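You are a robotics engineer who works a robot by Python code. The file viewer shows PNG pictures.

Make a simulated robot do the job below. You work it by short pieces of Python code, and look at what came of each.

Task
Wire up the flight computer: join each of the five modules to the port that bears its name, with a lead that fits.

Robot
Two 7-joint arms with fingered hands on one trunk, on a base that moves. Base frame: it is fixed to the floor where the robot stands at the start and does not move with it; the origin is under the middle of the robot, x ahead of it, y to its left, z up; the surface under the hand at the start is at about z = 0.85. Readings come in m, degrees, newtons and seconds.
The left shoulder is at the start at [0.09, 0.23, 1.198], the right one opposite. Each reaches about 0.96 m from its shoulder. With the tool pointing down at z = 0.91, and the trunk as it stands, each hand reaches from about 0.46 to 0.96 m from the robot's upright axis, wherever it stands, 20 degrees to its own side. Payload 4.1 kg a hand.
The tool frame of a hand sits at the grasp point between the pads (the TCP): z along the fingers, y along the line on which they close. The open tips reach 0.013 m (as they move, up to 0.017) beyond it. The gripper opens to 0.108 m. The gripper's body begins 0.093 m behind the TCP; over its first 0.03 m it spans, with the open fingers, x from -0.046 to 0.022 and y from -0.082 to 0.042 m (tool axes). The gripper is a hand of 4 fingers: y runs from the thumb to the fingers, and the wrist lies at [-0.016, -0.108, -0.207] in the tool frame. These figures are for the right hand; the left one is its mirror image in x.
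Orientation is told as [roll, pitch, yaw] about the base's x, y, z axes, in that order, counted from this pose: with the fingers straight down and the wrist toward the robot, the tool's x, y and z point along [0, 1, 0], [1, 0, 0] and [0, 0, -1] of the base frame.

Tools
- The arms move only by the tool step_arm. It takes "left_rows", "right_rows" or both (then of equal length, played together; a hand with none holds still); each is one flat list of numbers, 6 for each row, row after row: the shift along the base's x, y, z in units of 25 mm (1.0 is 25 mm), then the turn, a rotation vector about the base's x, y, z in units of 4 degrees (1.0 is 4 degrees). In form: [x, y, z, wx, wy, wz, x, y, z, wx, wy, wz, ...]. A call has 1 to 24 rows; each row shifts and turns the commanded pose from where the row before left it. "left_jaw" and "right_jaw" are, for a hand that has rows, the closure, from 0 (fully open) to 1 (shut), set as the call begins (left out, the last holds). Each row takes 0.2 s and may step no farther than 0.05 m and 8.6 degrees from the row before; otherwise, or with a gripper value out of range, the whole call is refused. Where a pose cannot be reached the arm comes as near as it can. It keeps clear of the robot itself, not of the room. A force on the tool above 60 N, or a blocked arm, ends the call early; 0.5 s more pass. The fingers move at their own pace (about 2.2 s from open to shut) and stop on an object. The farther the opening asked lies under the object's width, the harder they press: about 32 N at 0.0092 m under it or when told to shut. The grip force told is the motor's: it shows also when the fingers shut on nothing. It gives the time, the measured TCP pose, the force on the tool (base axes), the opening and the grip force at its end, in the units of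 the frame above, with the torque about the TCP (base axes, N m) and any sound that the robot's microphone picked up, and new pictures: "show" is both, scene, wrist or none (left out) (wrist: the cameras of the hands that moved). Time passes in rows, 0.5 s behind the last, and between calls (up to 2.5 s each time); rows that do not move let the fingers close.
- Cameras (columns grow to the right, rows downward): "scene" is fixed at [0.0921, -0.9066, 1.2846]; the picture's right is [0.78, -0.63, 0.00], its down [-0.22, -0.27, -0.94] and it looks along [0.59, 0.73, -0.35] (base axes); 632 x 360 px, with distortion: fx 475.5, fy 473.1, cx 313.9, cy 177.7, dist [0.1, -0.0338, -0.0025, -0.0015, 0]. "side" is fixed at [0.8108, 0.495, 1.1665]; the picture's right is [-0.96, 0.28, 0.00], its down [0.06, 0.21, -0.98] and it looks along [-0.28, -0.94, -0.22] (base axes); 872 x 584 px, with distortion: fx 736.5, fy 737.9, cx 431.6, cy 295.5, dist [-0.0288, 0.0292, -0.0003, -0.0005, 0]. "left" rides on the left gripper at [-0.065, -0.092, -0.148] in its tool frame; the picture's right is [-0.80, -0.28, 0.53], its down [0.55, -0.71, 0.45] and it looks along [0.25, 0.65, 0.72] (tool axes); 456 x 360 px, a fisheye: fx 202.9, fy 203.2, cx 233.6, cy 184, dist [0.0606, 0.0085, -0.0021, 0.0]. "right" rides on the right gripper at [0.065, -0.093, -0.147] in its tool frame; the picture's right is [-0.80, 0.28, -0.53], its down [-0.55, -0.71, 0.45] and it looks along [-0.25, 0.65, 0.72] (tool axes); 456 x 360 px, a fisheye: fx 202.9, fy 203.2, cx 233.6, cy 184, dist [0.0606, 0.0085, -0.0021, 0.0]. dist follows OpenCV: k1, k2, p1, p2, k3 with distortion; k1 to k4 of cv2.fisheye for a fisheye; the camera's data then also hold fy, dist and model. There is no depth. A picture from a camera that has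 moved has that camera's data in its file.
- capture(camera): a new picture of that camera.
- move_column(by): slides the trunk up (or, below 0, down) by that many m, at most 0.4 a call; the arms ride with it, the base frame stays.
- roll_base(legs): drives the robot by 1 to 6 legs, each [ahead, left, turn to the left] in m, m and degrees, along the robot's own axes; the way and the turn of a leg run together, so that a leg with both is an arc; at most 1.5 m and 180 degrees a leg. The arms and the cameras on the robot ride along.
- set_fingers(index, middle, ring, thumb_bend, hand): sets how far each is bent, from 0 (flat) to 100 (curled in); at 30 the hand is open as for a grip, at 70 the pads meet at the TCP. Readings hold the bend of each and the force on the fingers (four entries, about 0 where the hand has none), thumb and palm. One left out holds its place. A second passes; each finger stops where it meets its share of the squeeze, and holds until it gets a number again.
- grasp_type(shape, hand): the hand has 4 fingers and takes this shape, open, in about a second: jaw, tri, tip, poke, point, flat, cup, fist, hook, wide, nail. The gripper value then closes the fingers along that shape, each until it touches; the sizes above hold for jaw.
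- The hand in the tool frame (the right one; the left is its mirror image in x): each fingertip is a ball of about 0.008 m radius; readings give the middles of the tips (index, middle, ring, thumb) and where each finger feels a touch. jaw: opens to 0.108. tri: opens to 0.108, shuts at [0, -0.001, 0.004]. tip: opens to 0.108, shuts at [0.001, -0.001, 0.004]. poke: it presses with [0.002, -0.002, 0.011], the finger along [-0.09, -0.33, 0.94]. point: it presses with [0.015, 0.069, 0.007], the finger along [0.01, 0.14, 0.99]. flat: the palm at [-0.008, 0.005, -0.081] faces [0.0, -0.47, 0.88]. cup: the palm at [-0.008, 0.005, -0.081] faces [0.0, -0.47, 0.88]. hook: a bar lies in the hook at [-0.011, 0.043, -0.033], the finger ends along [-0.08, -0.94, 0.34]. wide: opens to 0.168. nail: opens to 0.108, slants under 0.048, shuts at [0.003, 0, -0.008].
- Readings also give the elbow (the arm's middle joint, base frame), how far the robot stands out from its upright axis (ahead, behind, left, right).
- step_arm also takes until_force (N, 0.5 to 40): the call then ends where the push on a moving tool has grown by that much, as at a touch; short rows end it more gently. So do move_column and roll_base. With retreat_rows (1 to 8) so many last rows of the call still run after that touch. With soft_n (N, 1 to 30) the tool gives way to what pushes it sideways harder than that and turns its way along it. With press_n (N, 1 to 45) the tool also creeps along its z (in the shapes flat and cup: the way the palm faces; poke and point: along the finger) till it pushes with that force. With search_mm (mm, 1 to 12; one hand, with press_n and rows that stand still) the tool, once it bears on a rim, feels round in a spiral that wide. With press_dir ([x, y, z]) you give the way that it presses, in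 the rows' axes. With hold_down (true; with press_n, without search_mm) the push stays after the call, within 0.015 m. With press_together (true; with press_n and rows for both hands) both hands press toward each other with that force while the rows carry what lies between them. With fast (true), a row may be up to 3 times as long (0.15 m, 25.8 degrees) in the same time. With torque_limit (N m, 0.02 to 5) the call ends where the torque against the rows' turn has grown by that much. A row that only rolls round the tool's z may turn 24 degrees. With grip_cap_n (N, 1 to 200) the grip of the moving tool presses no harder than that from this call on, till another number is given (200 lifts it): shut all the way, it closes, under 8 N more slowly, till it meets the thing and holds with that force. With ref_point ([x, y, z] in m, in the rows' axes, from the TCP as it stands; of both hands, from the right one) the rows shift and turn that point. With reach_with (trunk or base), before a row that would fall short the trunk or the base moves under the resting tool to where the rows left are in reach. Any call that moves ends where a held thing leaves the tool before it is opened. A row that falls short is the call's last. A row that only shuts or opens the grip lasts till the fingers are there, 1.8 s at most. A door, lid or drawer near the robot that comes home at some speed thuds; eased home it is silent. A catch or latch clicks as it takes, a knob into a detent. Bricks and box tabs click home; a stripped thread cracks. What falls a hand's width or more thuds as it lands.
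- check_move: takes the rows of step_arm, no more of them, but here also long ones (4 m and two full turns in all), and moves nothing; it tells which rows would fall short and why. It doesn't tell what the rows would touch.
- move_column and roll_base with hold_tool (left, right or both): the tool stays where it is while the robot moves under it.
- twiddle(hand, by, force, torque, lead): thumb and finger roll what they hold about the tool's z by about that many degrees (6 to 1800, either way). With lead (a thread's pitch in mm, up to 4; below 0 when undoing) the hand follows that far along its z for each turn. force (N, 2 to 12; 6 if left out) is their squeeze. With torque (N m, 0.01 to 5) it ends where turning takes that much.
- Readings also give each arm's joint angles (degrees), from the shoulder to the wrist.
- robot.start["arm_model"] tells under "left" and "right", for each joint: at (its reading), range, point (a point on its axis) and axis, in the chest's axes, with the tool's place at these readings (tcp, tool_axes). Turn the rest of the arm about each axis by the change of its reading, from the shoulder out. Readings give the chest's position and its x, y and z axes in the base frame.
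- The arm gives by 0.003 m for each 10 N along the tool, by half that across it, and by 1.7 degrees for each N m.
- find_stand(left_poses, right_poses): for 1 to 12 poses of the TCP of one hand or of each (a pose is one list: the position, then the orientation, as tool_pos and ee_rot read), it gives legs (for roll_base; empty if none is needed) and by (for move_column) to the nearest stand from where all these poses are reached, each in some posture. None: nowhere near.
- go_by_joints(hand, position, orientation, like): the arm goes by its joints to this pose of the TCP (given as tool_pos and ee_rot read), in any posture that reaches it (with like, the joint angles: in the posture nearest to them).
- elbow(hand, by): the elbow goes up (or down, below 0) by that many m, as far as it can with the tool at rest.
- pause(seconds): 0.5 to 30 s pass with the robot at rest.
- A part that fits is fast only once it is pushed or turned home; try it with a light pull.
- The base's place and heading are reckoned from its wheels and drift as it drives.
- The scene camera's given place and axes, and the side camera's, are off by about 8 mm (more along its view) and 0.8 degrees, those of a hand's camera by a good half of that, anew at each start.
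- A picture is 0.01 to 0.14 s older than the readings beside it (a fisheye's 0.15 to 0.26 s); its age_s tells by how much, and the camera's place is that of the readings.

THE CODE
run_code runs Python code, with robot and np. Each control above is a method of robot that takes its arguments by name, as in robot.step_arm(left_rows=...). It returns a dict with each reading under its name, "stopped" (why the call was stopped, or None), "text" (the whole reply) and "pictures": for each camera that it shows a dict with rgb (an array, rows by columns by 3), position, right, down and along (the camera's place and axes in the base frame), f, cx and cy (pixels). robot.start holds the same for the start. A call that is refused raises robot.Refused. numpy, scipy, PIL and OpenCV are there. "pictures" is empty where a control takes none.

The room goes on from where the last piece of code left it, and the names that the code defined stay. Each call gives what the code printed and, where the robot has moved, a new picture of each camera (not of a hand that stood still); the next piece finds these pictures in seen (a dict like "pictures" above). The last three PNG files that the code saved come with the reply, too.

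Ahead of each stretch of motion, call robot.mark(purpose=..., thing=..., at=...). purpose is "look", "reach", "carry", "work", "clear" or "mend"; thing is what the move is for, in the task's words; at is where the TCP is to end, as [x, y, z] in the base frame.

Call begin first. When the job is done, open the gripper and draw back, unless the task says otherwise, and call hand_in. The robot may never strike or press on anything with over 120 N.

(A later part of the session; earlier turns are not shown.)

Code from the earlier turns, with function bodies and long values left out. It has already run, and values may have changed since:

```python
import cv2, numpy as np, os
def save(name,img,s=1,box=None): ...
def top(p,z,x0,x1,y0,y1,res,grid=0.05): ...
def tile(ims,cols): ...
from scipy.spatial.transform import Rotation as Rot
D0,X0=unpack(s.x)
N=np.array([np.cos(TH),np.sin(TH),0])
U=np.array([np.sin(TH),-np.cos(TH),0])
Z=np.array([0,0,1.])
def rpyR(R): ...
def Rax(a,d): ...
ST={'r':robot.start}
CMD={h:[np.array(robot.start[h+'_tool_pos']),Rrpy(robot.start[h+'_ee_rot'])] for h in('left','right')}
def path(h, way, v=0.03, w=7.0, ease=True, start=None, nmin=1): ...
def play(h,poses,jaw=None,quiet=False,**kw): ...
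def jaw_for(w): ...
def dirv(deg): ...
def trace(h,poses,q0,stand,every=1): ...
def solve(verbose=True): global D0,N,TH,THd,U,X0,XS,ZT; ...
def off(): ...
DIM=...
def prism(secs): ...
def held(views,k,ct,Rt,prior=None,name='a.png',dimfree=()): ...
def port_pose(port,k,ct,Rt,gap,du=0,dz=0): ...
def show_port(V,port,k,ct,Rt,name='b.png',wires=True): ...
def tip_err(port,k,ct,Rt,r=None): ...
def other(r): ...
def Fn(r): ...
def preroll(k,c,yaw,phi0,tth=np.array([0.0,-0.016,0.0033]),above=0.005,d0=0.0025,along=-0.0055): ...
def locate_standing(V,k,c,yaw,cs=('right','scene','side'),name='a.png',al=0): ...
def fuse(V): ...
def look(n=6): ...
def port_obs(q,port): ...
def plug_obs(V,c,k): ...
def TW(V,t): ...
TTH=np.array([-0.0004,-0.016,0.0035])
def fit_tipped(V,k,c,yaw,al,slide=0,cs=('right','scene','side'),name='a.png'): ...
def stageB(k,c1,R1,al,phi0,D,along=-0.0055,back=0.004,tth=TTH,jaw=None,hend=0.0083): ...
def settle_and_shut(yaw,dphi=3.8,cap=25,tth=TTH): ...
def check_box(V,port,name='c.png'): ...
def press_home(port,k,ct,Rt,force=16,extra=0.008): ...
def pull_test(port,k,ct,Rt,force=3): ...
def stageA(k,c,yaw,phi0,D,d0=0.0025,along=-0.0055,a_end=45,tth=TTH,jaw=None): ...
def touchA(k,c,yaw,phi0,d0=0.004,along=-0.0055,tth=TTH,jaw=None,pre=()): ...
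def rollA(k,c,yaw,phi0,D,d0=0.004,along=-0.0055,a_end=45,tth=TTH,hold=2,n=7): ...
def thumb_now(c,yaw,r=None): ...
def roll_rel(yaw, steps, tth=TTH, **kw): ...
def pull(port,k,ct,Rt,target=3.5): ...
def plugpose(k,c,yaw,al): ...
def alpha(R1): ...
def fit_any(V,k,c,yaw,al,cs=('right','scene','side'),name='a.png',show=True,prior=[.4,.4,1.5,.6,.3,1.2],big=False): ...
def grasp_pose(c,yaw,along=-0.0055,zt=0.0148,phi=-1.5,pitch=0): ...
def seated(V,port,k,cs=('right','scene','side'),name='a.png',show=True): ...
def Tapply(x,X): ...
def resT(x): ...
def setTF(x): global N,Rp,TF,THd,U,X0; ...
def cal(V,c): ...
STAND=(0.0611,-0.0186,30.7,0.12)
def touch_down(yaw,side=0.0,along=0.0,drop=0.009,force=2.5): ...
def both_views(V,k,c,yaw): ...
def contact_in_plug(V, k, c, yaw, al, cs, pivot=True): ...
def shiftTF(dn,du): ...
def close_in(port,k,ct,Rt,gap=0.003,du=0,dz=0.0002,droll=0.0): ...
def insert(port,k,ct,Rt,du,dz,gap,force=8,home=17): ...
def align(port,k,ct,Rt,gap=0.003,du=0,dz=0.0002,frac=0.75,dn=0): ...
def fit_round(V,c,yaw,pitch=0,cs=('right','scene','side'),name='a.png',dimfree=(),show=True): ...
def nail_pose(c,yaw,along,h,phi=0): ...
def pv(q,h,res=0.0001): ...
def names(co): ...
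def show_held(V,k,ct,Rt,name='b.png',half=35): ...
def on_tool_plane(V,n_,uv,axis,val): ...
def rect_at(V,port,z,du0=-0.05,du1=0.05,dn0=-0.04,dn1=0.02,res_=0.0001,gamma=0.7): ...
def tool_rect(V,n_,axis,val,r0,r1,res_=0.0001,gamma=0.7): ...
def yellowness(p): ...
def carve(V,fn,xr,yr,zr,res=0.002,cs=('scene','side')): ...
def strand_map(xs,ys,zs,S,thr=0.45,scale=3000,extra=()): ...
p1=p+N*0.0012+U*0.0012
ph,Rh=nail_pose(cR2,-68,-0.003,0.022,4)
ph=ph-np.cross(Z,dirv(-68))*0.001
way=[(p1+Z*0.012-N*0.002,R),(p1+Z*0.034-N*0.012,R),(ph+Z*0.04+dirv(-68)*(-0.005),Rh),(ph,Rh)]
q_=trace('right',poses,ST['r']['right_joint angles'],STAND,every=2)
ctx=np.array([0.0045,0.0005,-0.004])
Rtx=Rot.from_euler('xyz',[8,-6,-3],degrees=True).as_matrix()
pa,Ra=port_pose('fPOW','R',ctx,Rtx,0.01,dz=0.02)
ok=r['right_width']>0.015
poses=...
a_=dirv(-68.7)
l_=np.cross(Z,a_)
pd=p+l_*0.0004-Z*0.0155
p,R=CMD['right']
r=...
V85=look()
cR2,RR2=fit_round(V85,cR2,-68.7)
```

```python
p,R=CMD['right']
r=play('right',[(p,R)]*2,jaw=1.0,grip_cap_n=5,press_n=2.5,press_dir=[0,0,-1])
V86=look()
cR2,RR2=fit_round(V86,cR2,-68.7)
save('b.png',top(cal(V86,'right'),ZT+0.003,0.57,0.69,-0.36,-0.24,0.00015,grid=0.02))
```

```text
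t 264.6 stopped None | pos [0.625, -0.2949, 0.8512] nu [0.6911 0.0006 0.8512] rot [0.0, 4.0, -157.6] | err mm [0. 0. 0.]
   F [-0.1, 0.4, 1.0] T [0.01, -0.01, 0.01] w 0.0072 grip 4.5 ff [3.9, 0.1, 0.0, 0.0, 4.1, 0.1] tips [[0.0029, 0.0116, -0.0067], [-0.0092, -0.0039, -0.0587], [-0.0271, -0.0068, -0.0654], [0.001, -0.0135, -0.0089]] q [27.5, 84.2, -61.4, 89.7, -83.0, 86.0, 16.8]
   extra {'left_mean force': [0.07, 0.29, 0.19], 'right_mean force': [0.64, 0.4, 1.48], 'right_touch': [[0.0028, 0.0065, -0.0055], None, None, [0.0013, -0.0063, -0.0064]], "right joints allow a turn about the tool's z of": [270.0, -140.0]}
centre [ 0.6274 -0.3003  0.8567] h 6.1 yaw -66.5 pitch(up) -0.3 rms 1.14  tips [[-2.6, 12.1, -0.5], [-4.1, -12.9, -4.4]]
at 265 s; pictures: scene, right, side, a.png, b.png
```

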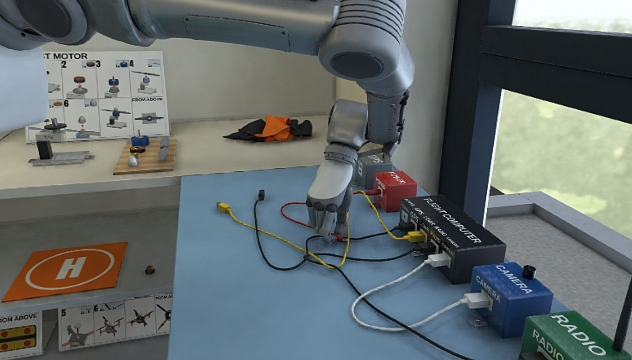

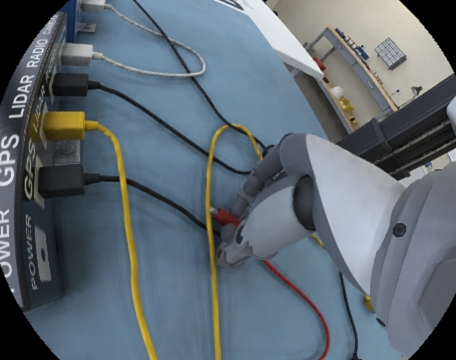

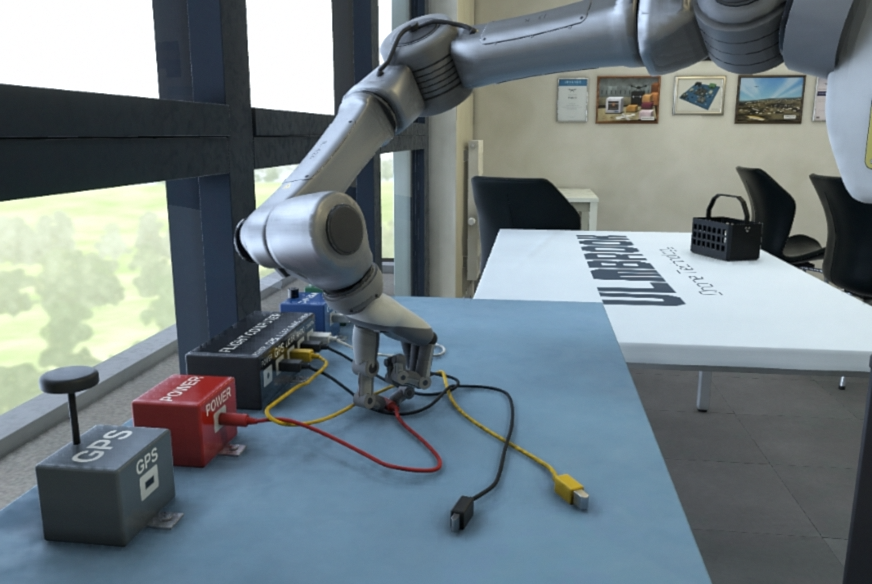

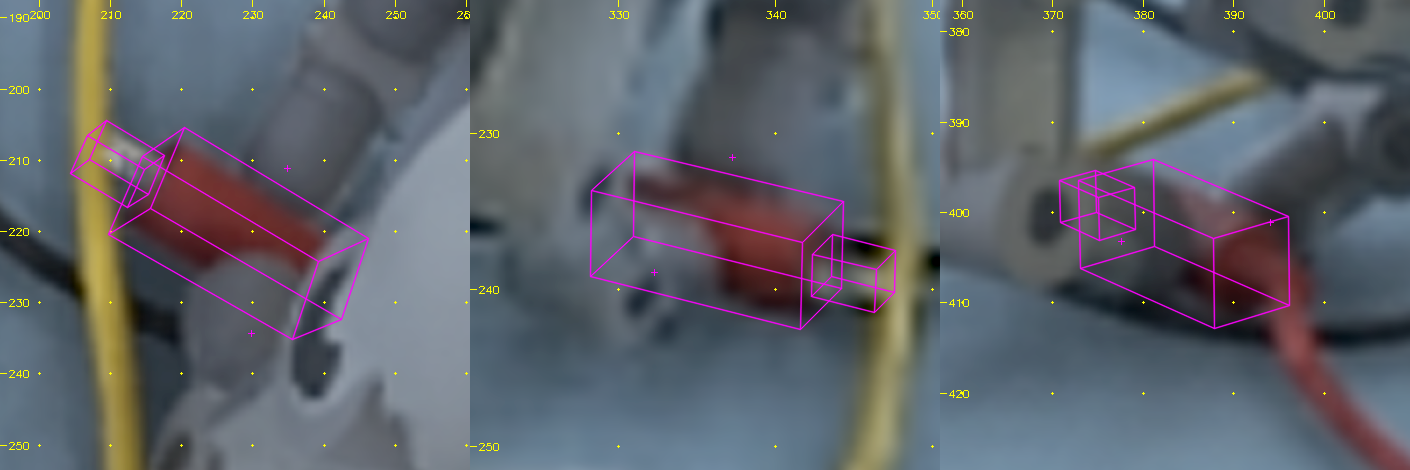

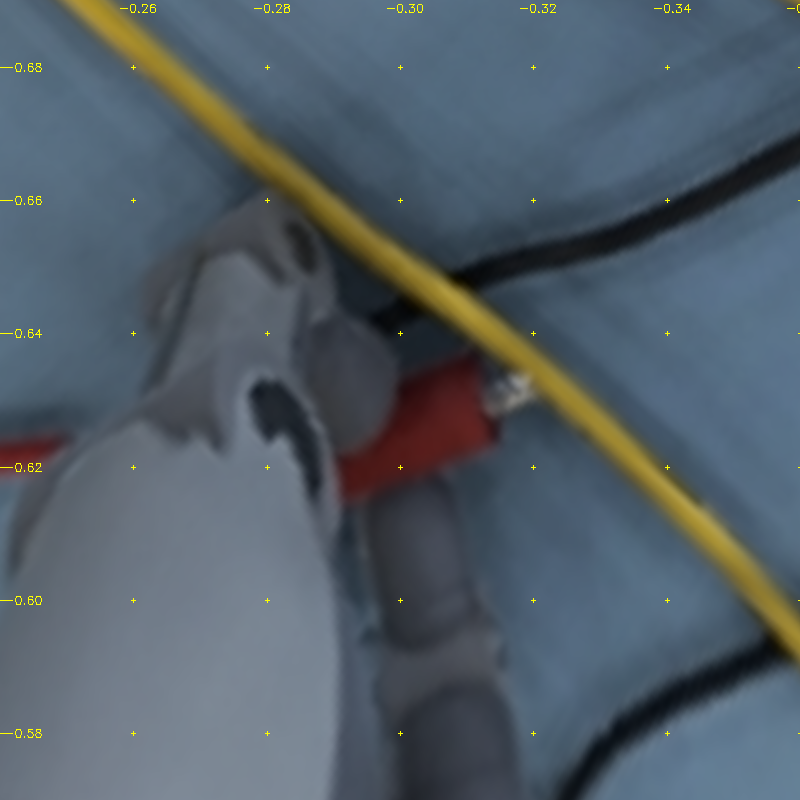

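```python
p,R=CMD['right']
ct=np.array([0.0052,0.0003,-0.0045]); Rt=Rot.from_euler('xyz',[8,-5,-2],degrees=True).as_matrix()
pa,Ra=port_pose('fPOW','R',ct,Rt,0.013,dz=0.021)
robot.mark(purpose='carry',thing='red power lead plug to the flight computer POWER port',at=[round(float(x),4) for x in pa])
s0=(p+Z*0.009-a_*0.009,R)
poses=[(p+Z*0.001,R),(p+Z*0.002-a_*0.002,R),(p+Z*0.004-a_*0.006,R),s0]
mid=p+Z*0.05-a_*0.004+(pa-p)*[0.15,0.15,0]
poses+=path('right',[(p+Z*0.03-a_*0.009,R),(mid,Rax(Z,7)@R),(pa-N*0.02+Z*0.004,Ra),(pa,Ra)],v=0.018,start=s0)
r=play('right',poses+[poses[-1]],jaw=1.0,grip_cap_n=22)
V87=look()
ct,Rt=held([(V87,('right','scene','side'))],'R',ct,Rt,prior=[.3,.3,.3,8,.3,.3])
show_port(V87,'fPOW','R',ct,Rt); check_box(V87,'fPOW')
```

```text
t 268.3 stopped None | pos [0.7167, -0.3437, 0.9008] nu [0.7948 0.0057 0.9008] rot [5.5, -8.0, -117.5] | err mm [-0.6 -2.8 -0.3]
   F [0.0, -0.4, 0.1] T [0.02, 0.02, -0.01] w 0.0058 grip 21.5 ff [18.7, 0.0, 0.0, 0.1, 20.2, 0.0] tips [[0.004, 0.0096, -0.008], [-0.0092, -0.0033, -0.0628], [-0.0276, -0.004, -0.0708], [0.0019, -0.0112, -0.0093]] q [41.8, 81.4, -67.0, 84.7, -108.9, 103.7, -15.8]
   extra {'right_touch': [[0.0034, 0.006, -0.0063], None, None, [0.0005, -0.0059, -0.0059]], "right joints allow a turn about the tool's z of": [340.0, -140.0]}
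in tool: centre [ 6.2 -0.1 -4.6] rot xyz [ 7.3 -3.6 -4.5] tip [28.8 -1.9 -3.2] sd [0.13 0.18 0.19 0.33 0.19 0.21] rms 0.86 
tip minus port (n,u,z) mm [-10.6   0.8  21.5] plug angles in port frame [-1.   1.2 -2.4]
at 268 s; pictures: scene, right, side, a.png, b.png, c.png
```

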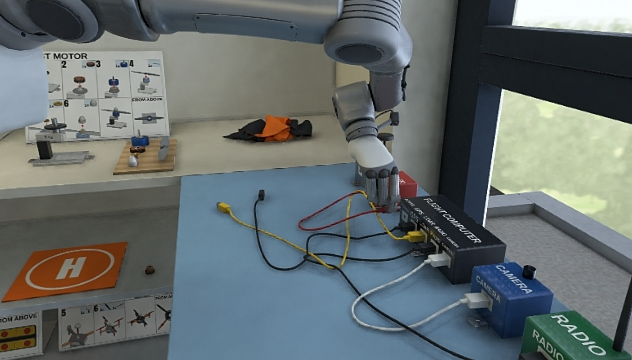

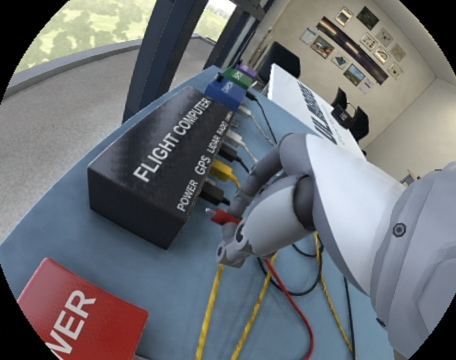

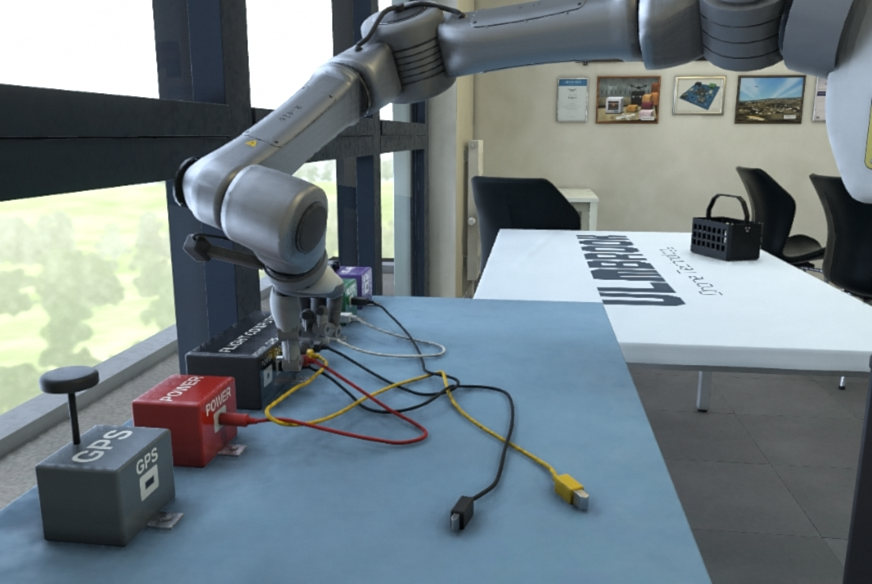

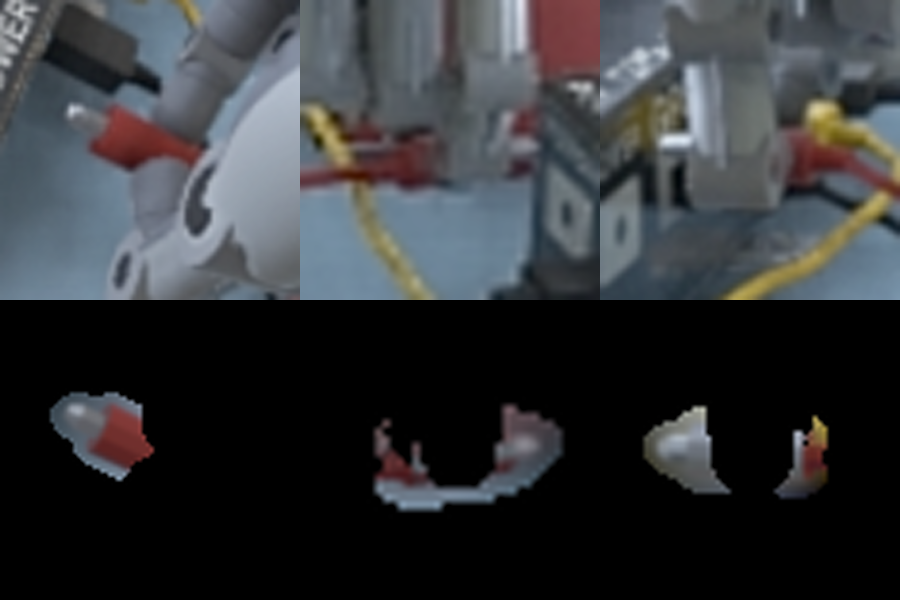

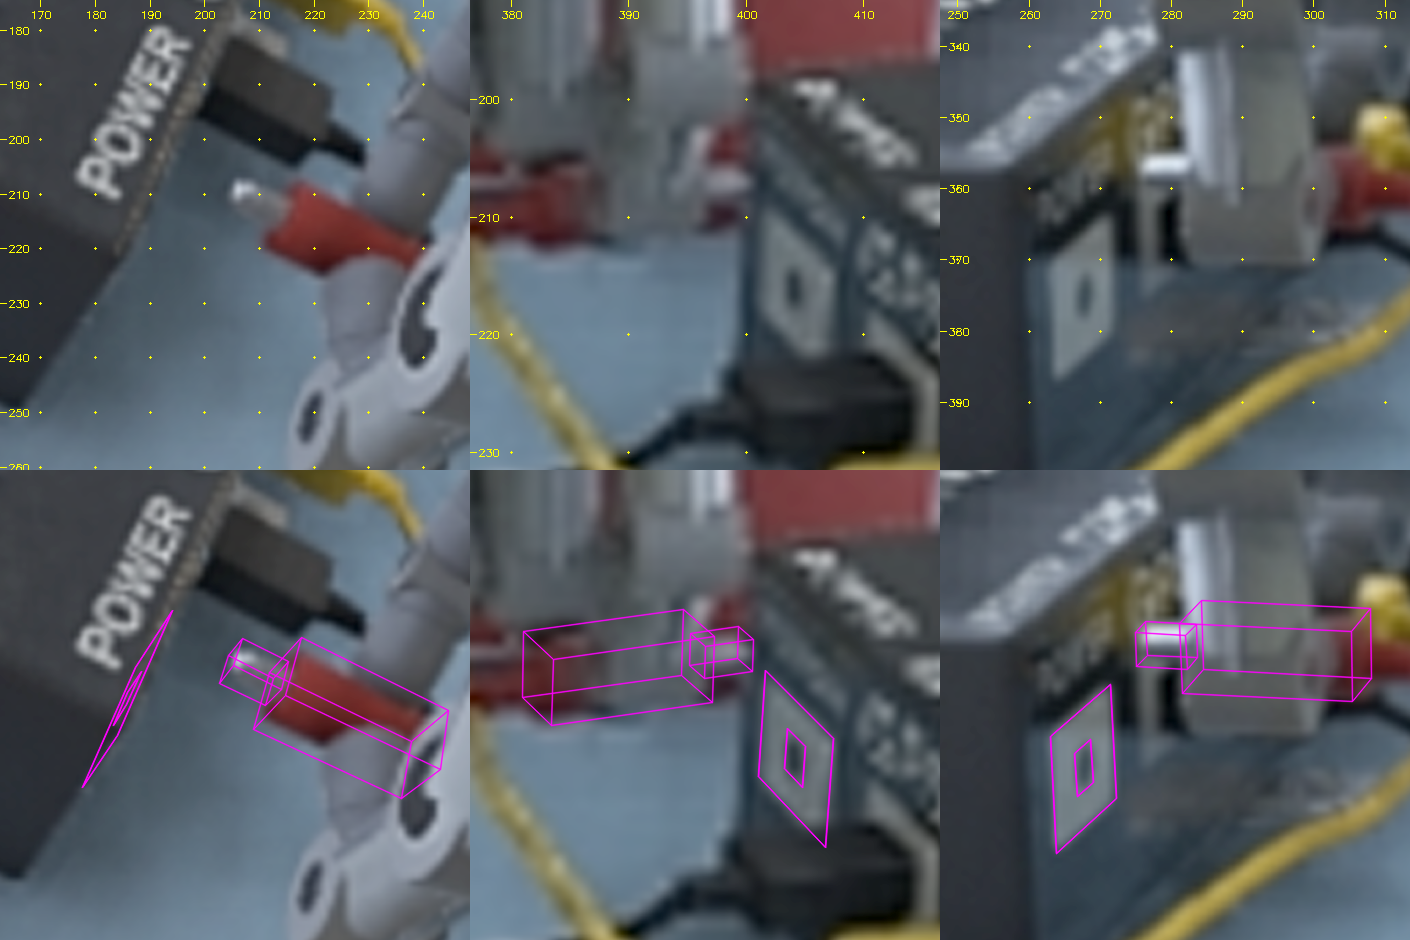

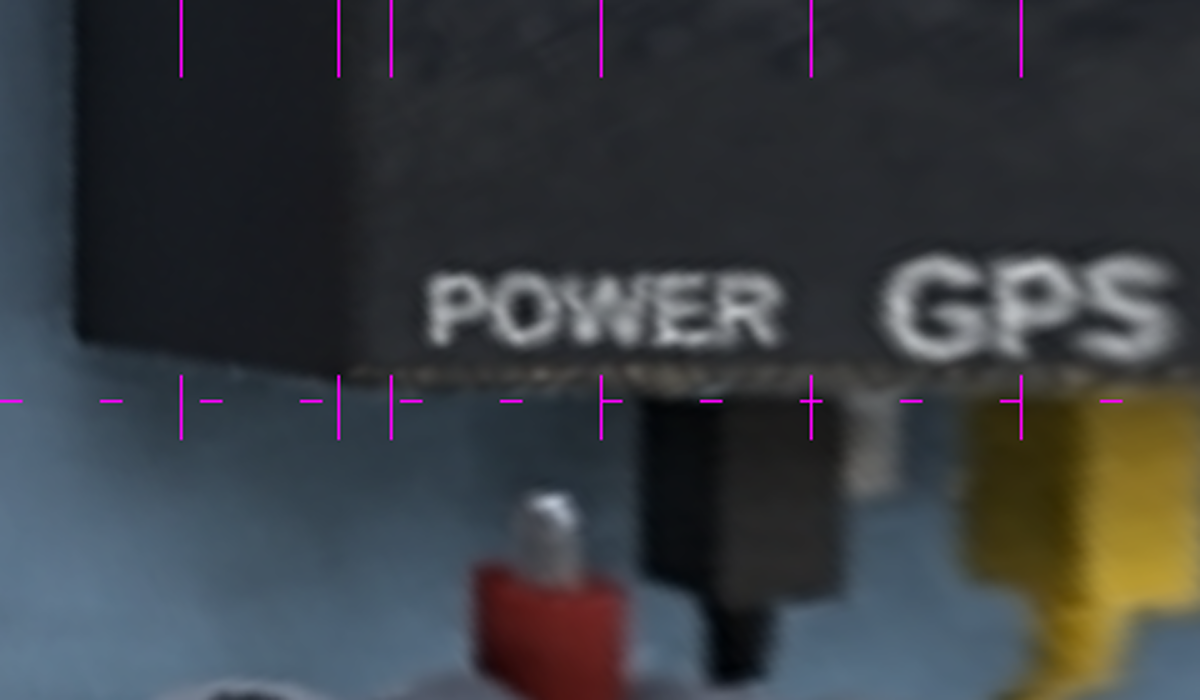

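```python
pb,Rb=port_pose('fPOW','R',ct,Rt,0.0035,du=0.0006,dz=0.0004); o_=off(); print(o_)
pb=pb-o_*[0.6,0.6,0]
robot.mark(purpose='carry',thing='red power lead plug to the flight computer POWER port',at=[round(float(x),4) for x in pb])
poses=path('right',[(pb-N*0.003+Z*0.003,Rb),(pb,Rb)],v=0.008,w=2)
r=play('right',poses+[poses[-1]],until_force=6)
V88=look()
ct,Rt=held([(V88,('right','scene','side'))],'R',ct,Rt,prior=[.6,.6,.6,8,.6,.6])
show_port(V88,'fPOW','R',ct,Rt); check_box(V88,'fPOW')
ims=[tool_rect(V_,n_,*a__) for V_ in(V87,V88) for n_,a__ in (('right',(2,-0.004,(-0.026,0.034),(-0.018,0.018))),('scene',(1,0,(-0.026,0.034),(-0.022,0.014))),('side',(1,0,(-0.026,0.034),(-0.022,0.014))))]
save('a.png',tile(ims,3))
```

```text
[ 0.0004 -0.0025 -0.0002]
t 270.1 stopped None | pos [0.725, -0.3446, 0.8816] nu [0.8027 0.003  0.8816] rot [4.4, -6.9, -120.0] | err mm [ 0.7 -1.   1.2]
   F [-0.6, 0.9, 0.8] T [0.02, 0.01, -0.01] w 0.0058 grip 21.8 ff [18.9, 0.0, 0.1, 0.0, 20.1, 0.0] tips [[0.004, 0.0096, -0.008], [-0.0092, -0.0033, -0.0628], [-0.0276, -0.004, -0.0708], [0.0019, -0.0112, -0.0093]] q [40.7, 79.3, -66.8, 79.8, -107.8, 101.9, -16.8]
   extra {'right_touch': [[0.0029, 0.0057, -0.0063], None, None, [0.0006, -0.0063, -0.0059]], "right joints allow a turn about the tool's z of": [200.0, -140.0]}
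in tool: centre [ 7.5 -0.5 -5.4] rot xyz [ 7.   1.6 -7.9] tip [30.  -3.6 -6.1] sd [0.14 0.19 0.18 0.32 0.2  0.23] rms 0.75 
tip minus port (n,u,z) mm [-2.7 -1.2  3.8] plug angles in port frame [-0.5  5.  -3.8]
at 270 s; pictures: scene, right, side, b.png, c.png, a.png
```

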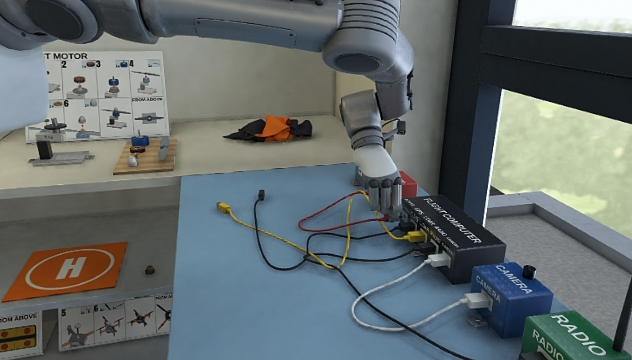

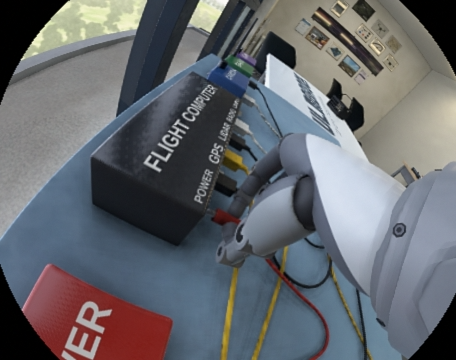

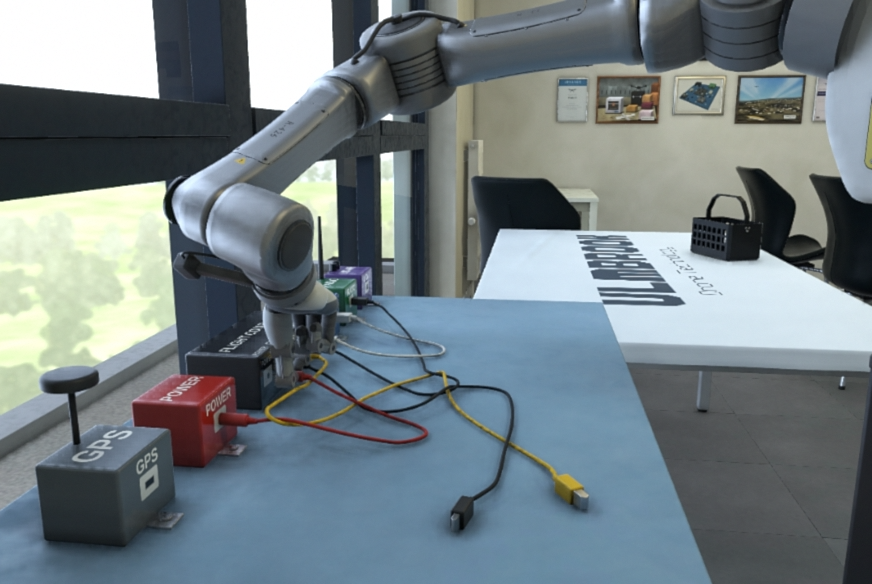

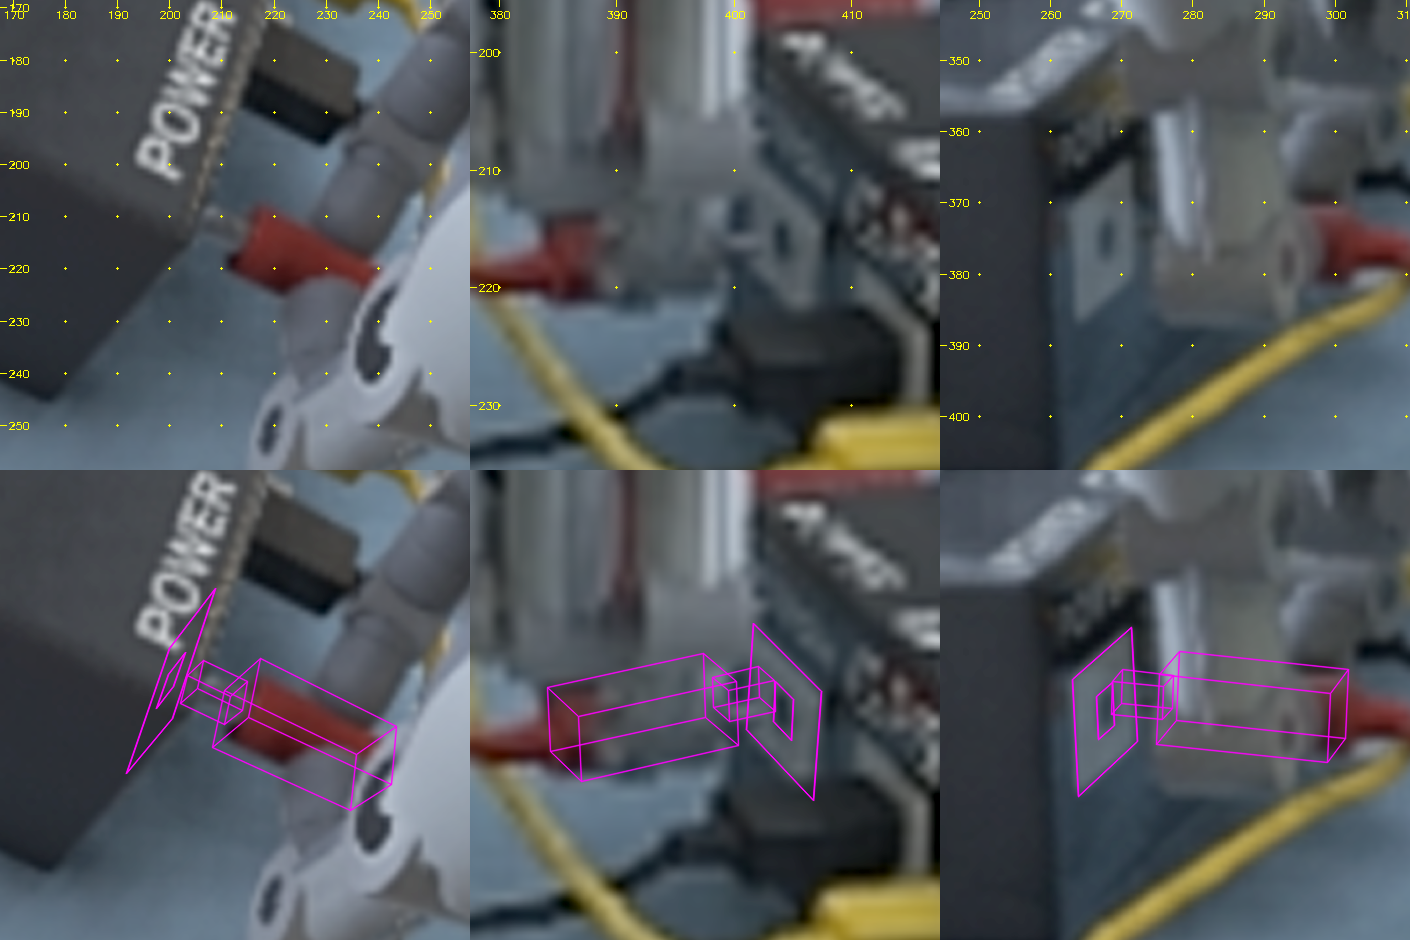

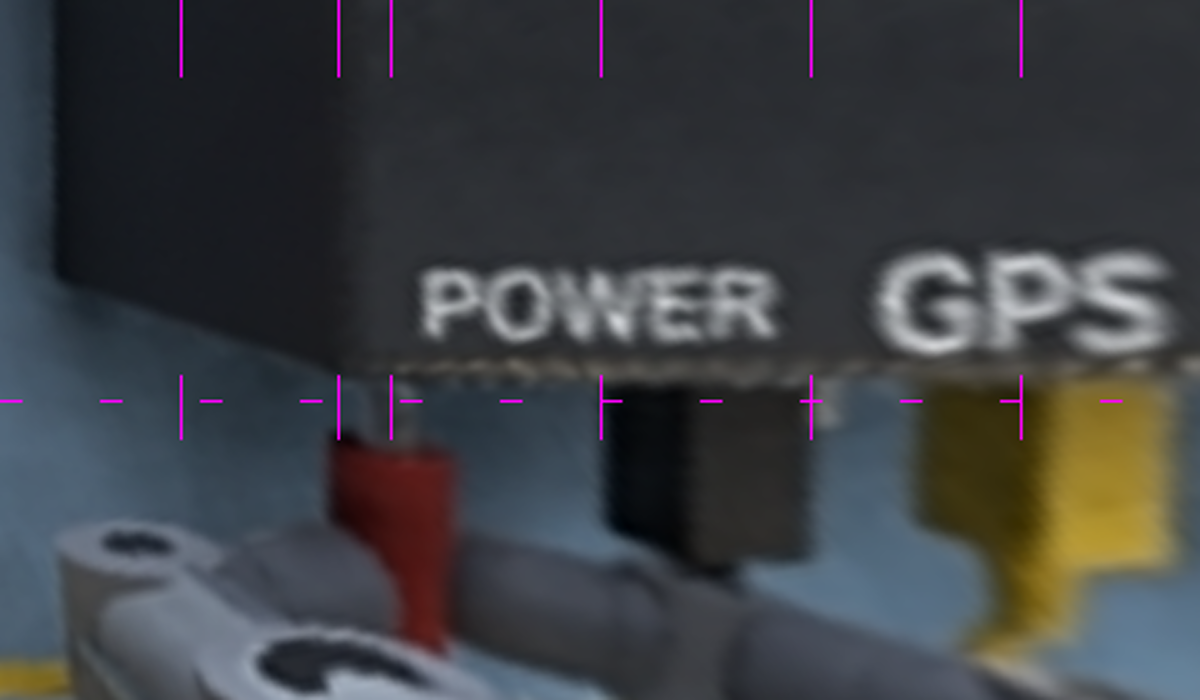

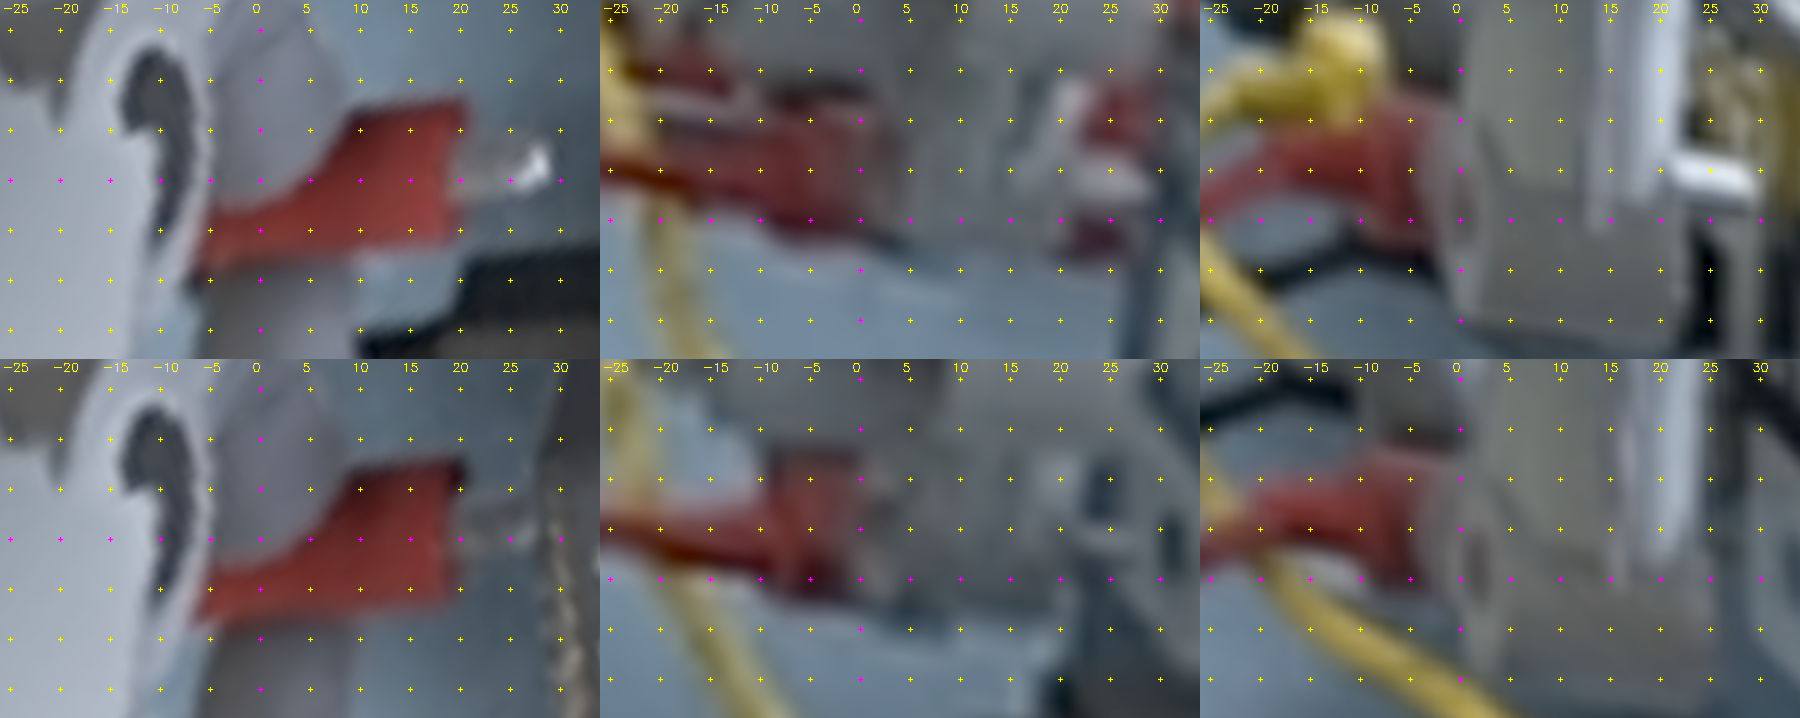

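```python
ct=np.array([0.0062,-0.0001,-0.0046]); Rt=Rot.from_euler('xyz',[7.3,-3.6,-4.5],degrees=True).as_matrix()
show_port(V88,'fPOW','R',ct,Rt)
save('a.png',tile([rect_at(V88,'fPOW',0.886,-0.03,0.06,-0.04,0.01),rect_at(V88,'fPOW',0.8895,-0.03,0.06,-0.04,0.01)],2))
print(off())
```

```text
tip minus port (n,u,z) mm [-3.8  0.8  1. ] plug angles in port frame [0.1 0.2 0.2]
[-0.     -0.0015  0.0005]
at 270 s; pictures: b.png, a.png
```

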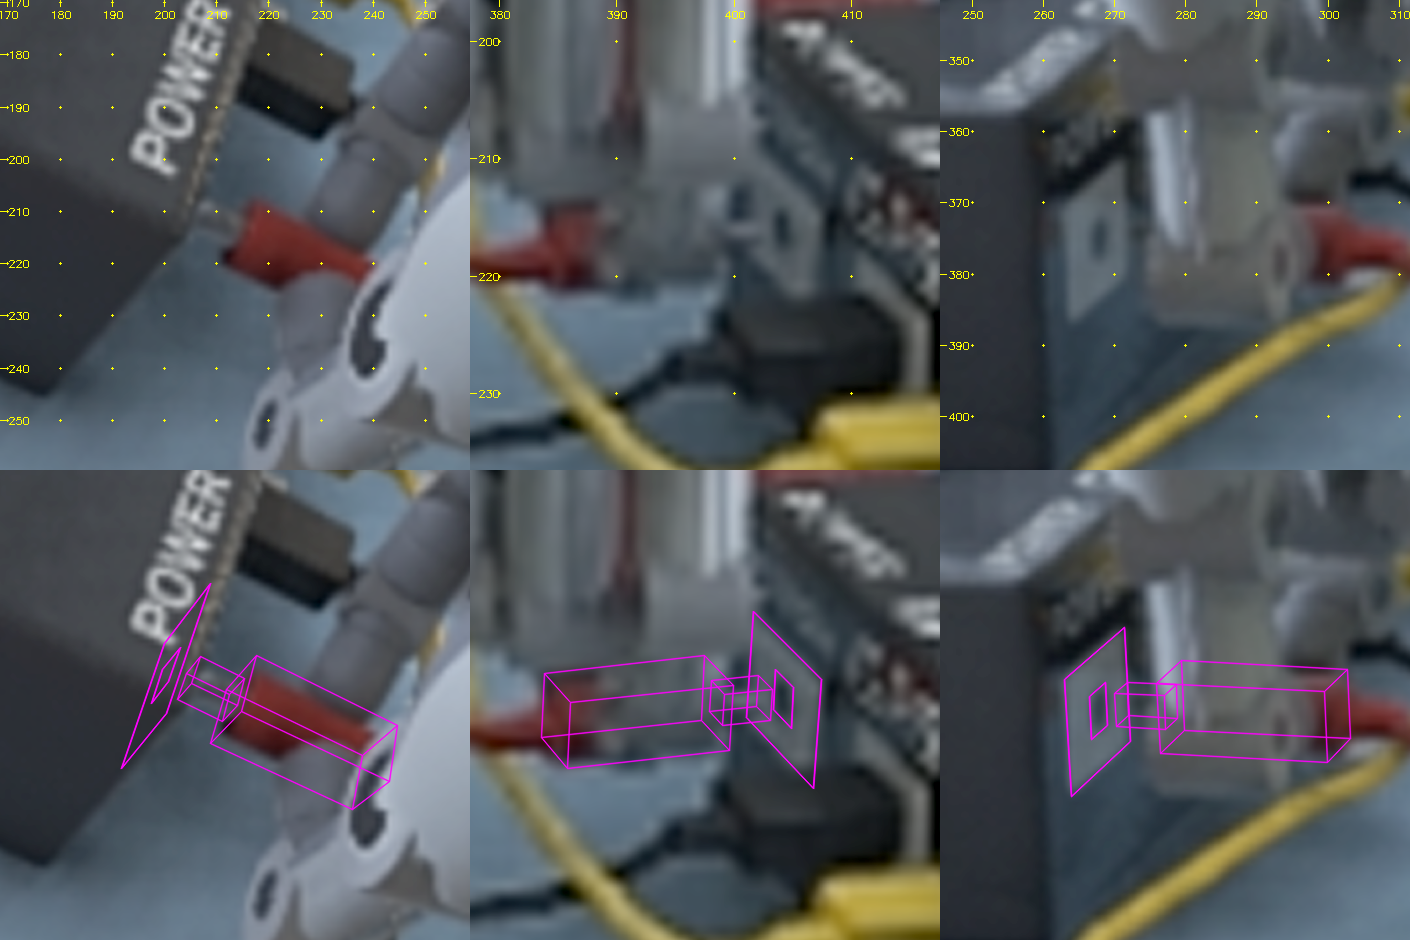

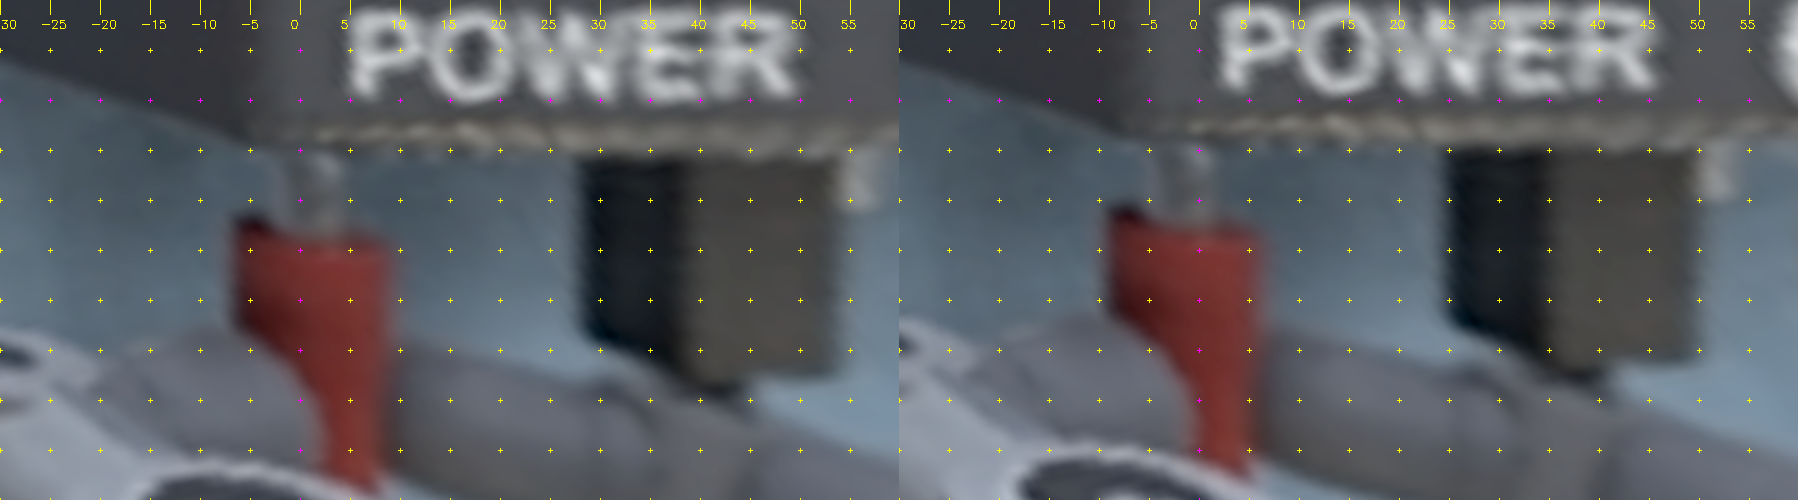

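```python
robot.mark(purpose='work',thing='red power lead plug into the flight computer POWER port',at=[round(float(x),4) for x in port_pose('fPOW','R',ct,Rt,-0.0085)[0]])
r=insert('fPOW','R',ct,Rt,-0.0014,-0.0009,0.004)
V89=look()
show_port(V89,'fPOW','R',ct,Rt)
```

```text
push: tip-port [ 6.8 -0.8  0. ] F [-1.9  0.   0.9] [4.5, -6.9, -120.0] ['stopped in row 8 (right hand):']
home: tip-port [11.6 -1.7  0.4] F [-12.7  -0.3   0.8] [-0.06, -0.07, 0.04] [4.3, -6.9, -119.9] 0.0059 ['heard: snap']
tip minus port (n,u,z) mm [11.4 -1.5  0.4] plug angles in port frame [0.  0.1 0.2]
at 274 s; pictures: scene, right, side, b.png
```

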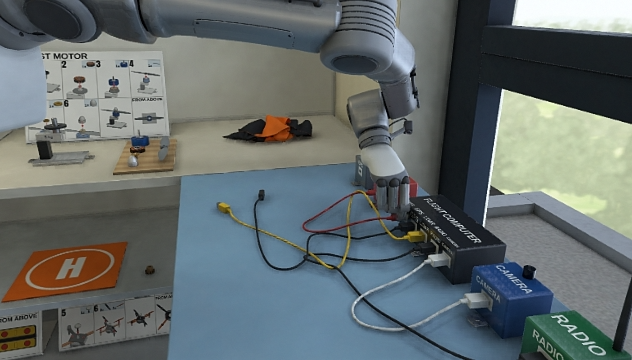

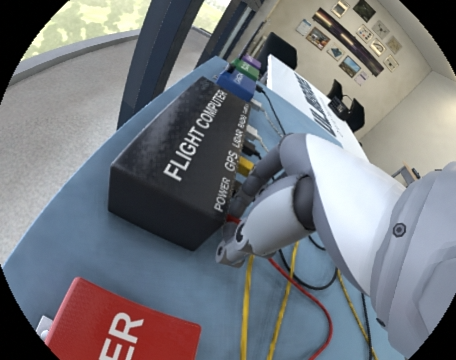

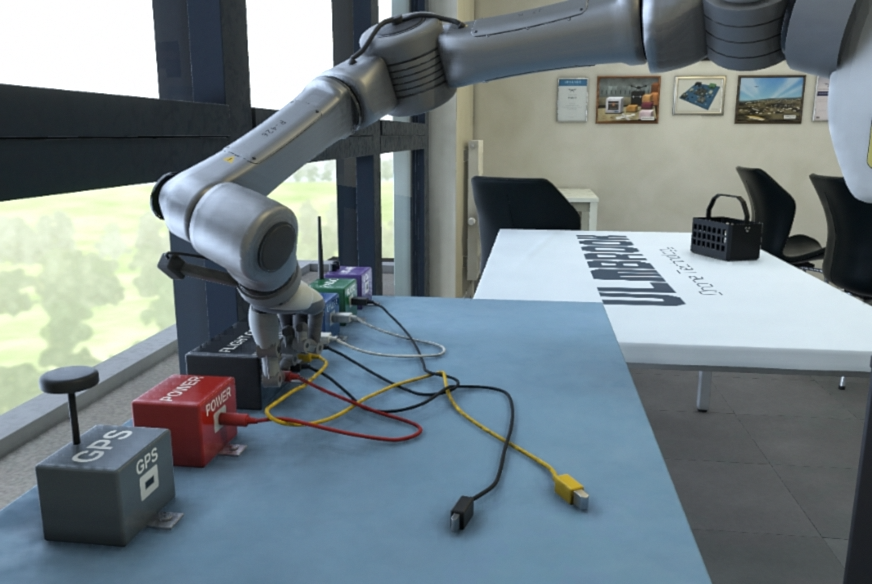

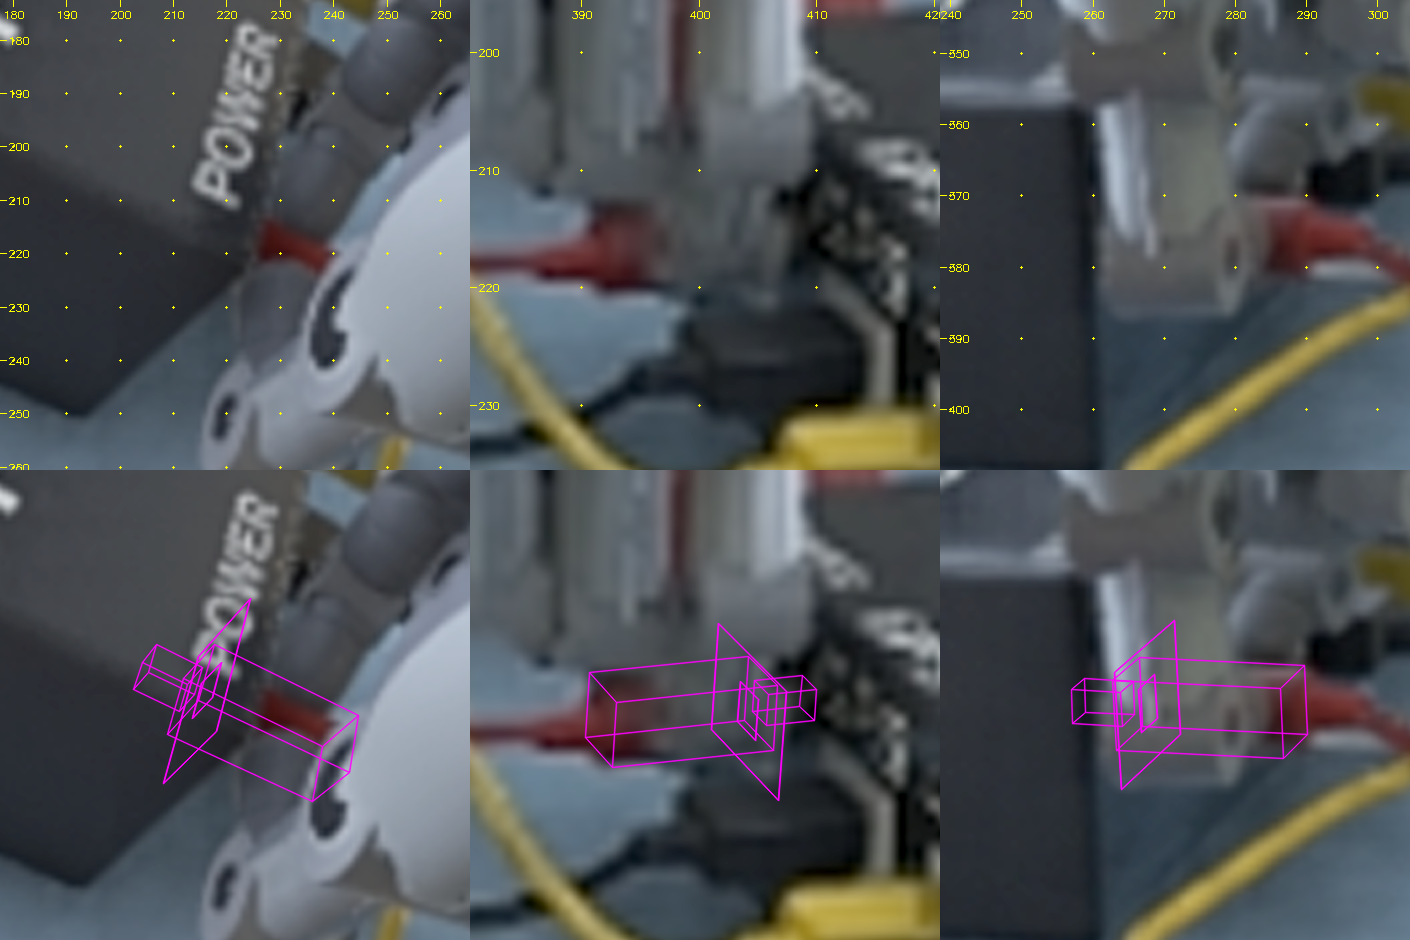

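```python
r=pull('fPOW','R',ct,Rt,target=3)
V90=look()
print(DIM)
```

```text
pull 6.7 mm: tip-port [10.5 -0.6  1.5] F [4.5 0.6 1.4] []
{'W': (0.0275, 0.02, 0.011, 0.008, 0.014, 0.0045), 'A': (0.0275, 0.016, 0.01, 0.0095, 0.0125, 0.0047), 'B': (0.0275, 0.016, 0.01, 0.0095, 0.0125, 0.0047), 'Y': (0.0274, 0.0146, 0.0132, 0.0122, 0.0115, 0.0083), 'R': (0.0285, 0.012, 0.012, 0.0085, 0.0058, 0.0058)}
at 276 s; pictures: scene, side
```

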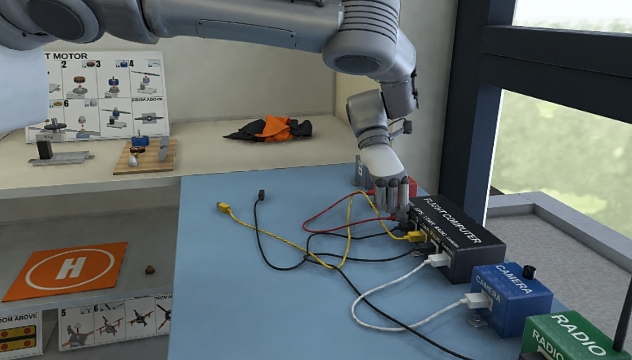

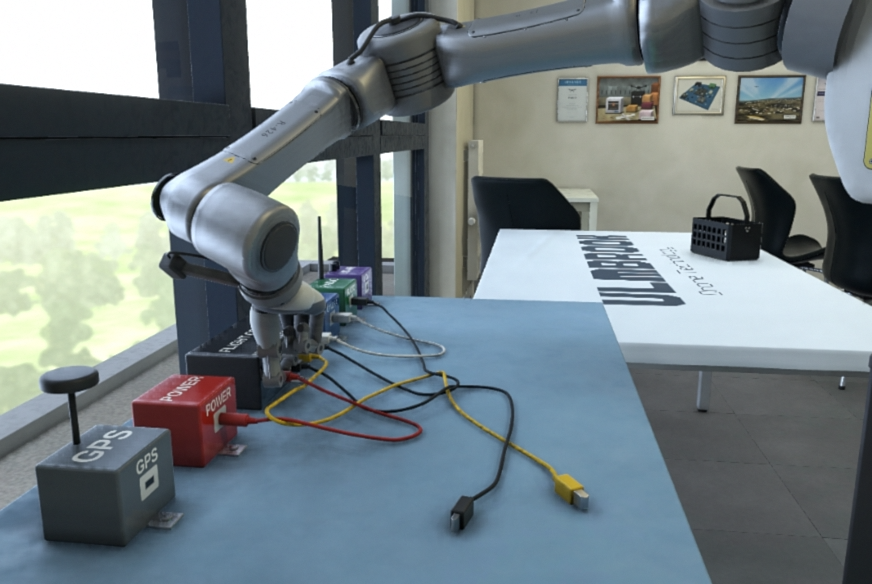

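```python
cA2,yA2=locate_standing(V90,'A',np.array([0.626,-0.032,ZT]),52,cs=('scene','side'),name='a.png')
cY2,yY2=locate_standing(V90,'Y',np.array([0.524,-0.041,ZT]),95,cs=('scene','side'),name='b.png')
print(TTH, globals().get('TT'))
a_=top(cal(V90,'scene'),ZT+0.003,0.40,0.92,-0.56,0.04,0.0007,grid=0.05); b_=top(cal(V90,'side'),ZT+0.003,0.40,0.92,-0.56,0.04,0.0007,grid=0.05)
save('c.png',tile([a_,b_],2))
```

```text
plug [ 0.6277 -0.0316  0.8586] yaw 52.2 [1.74 0.41 0.08] rms 0.59 | tips (along, toward thumb, height) mm [[-192.3, -286.7, 39.4], [-172.0, -281.7, 38.0]]
plug [ 0.5245 -0.0429  0.8579] yaw 93.4 [ 0.54 -1.93 -0.53] rms 0.83 | tips (along, toward thumb, height) mm [[-328.3, -193.0, 39.4], [-309.7, -202.6, 38.0]]
[-0.0004 -0.016   0.0035] [ 0.     -0.0155  0.0034]
at 276 s; pictures: a.png, b.png, c.png
```

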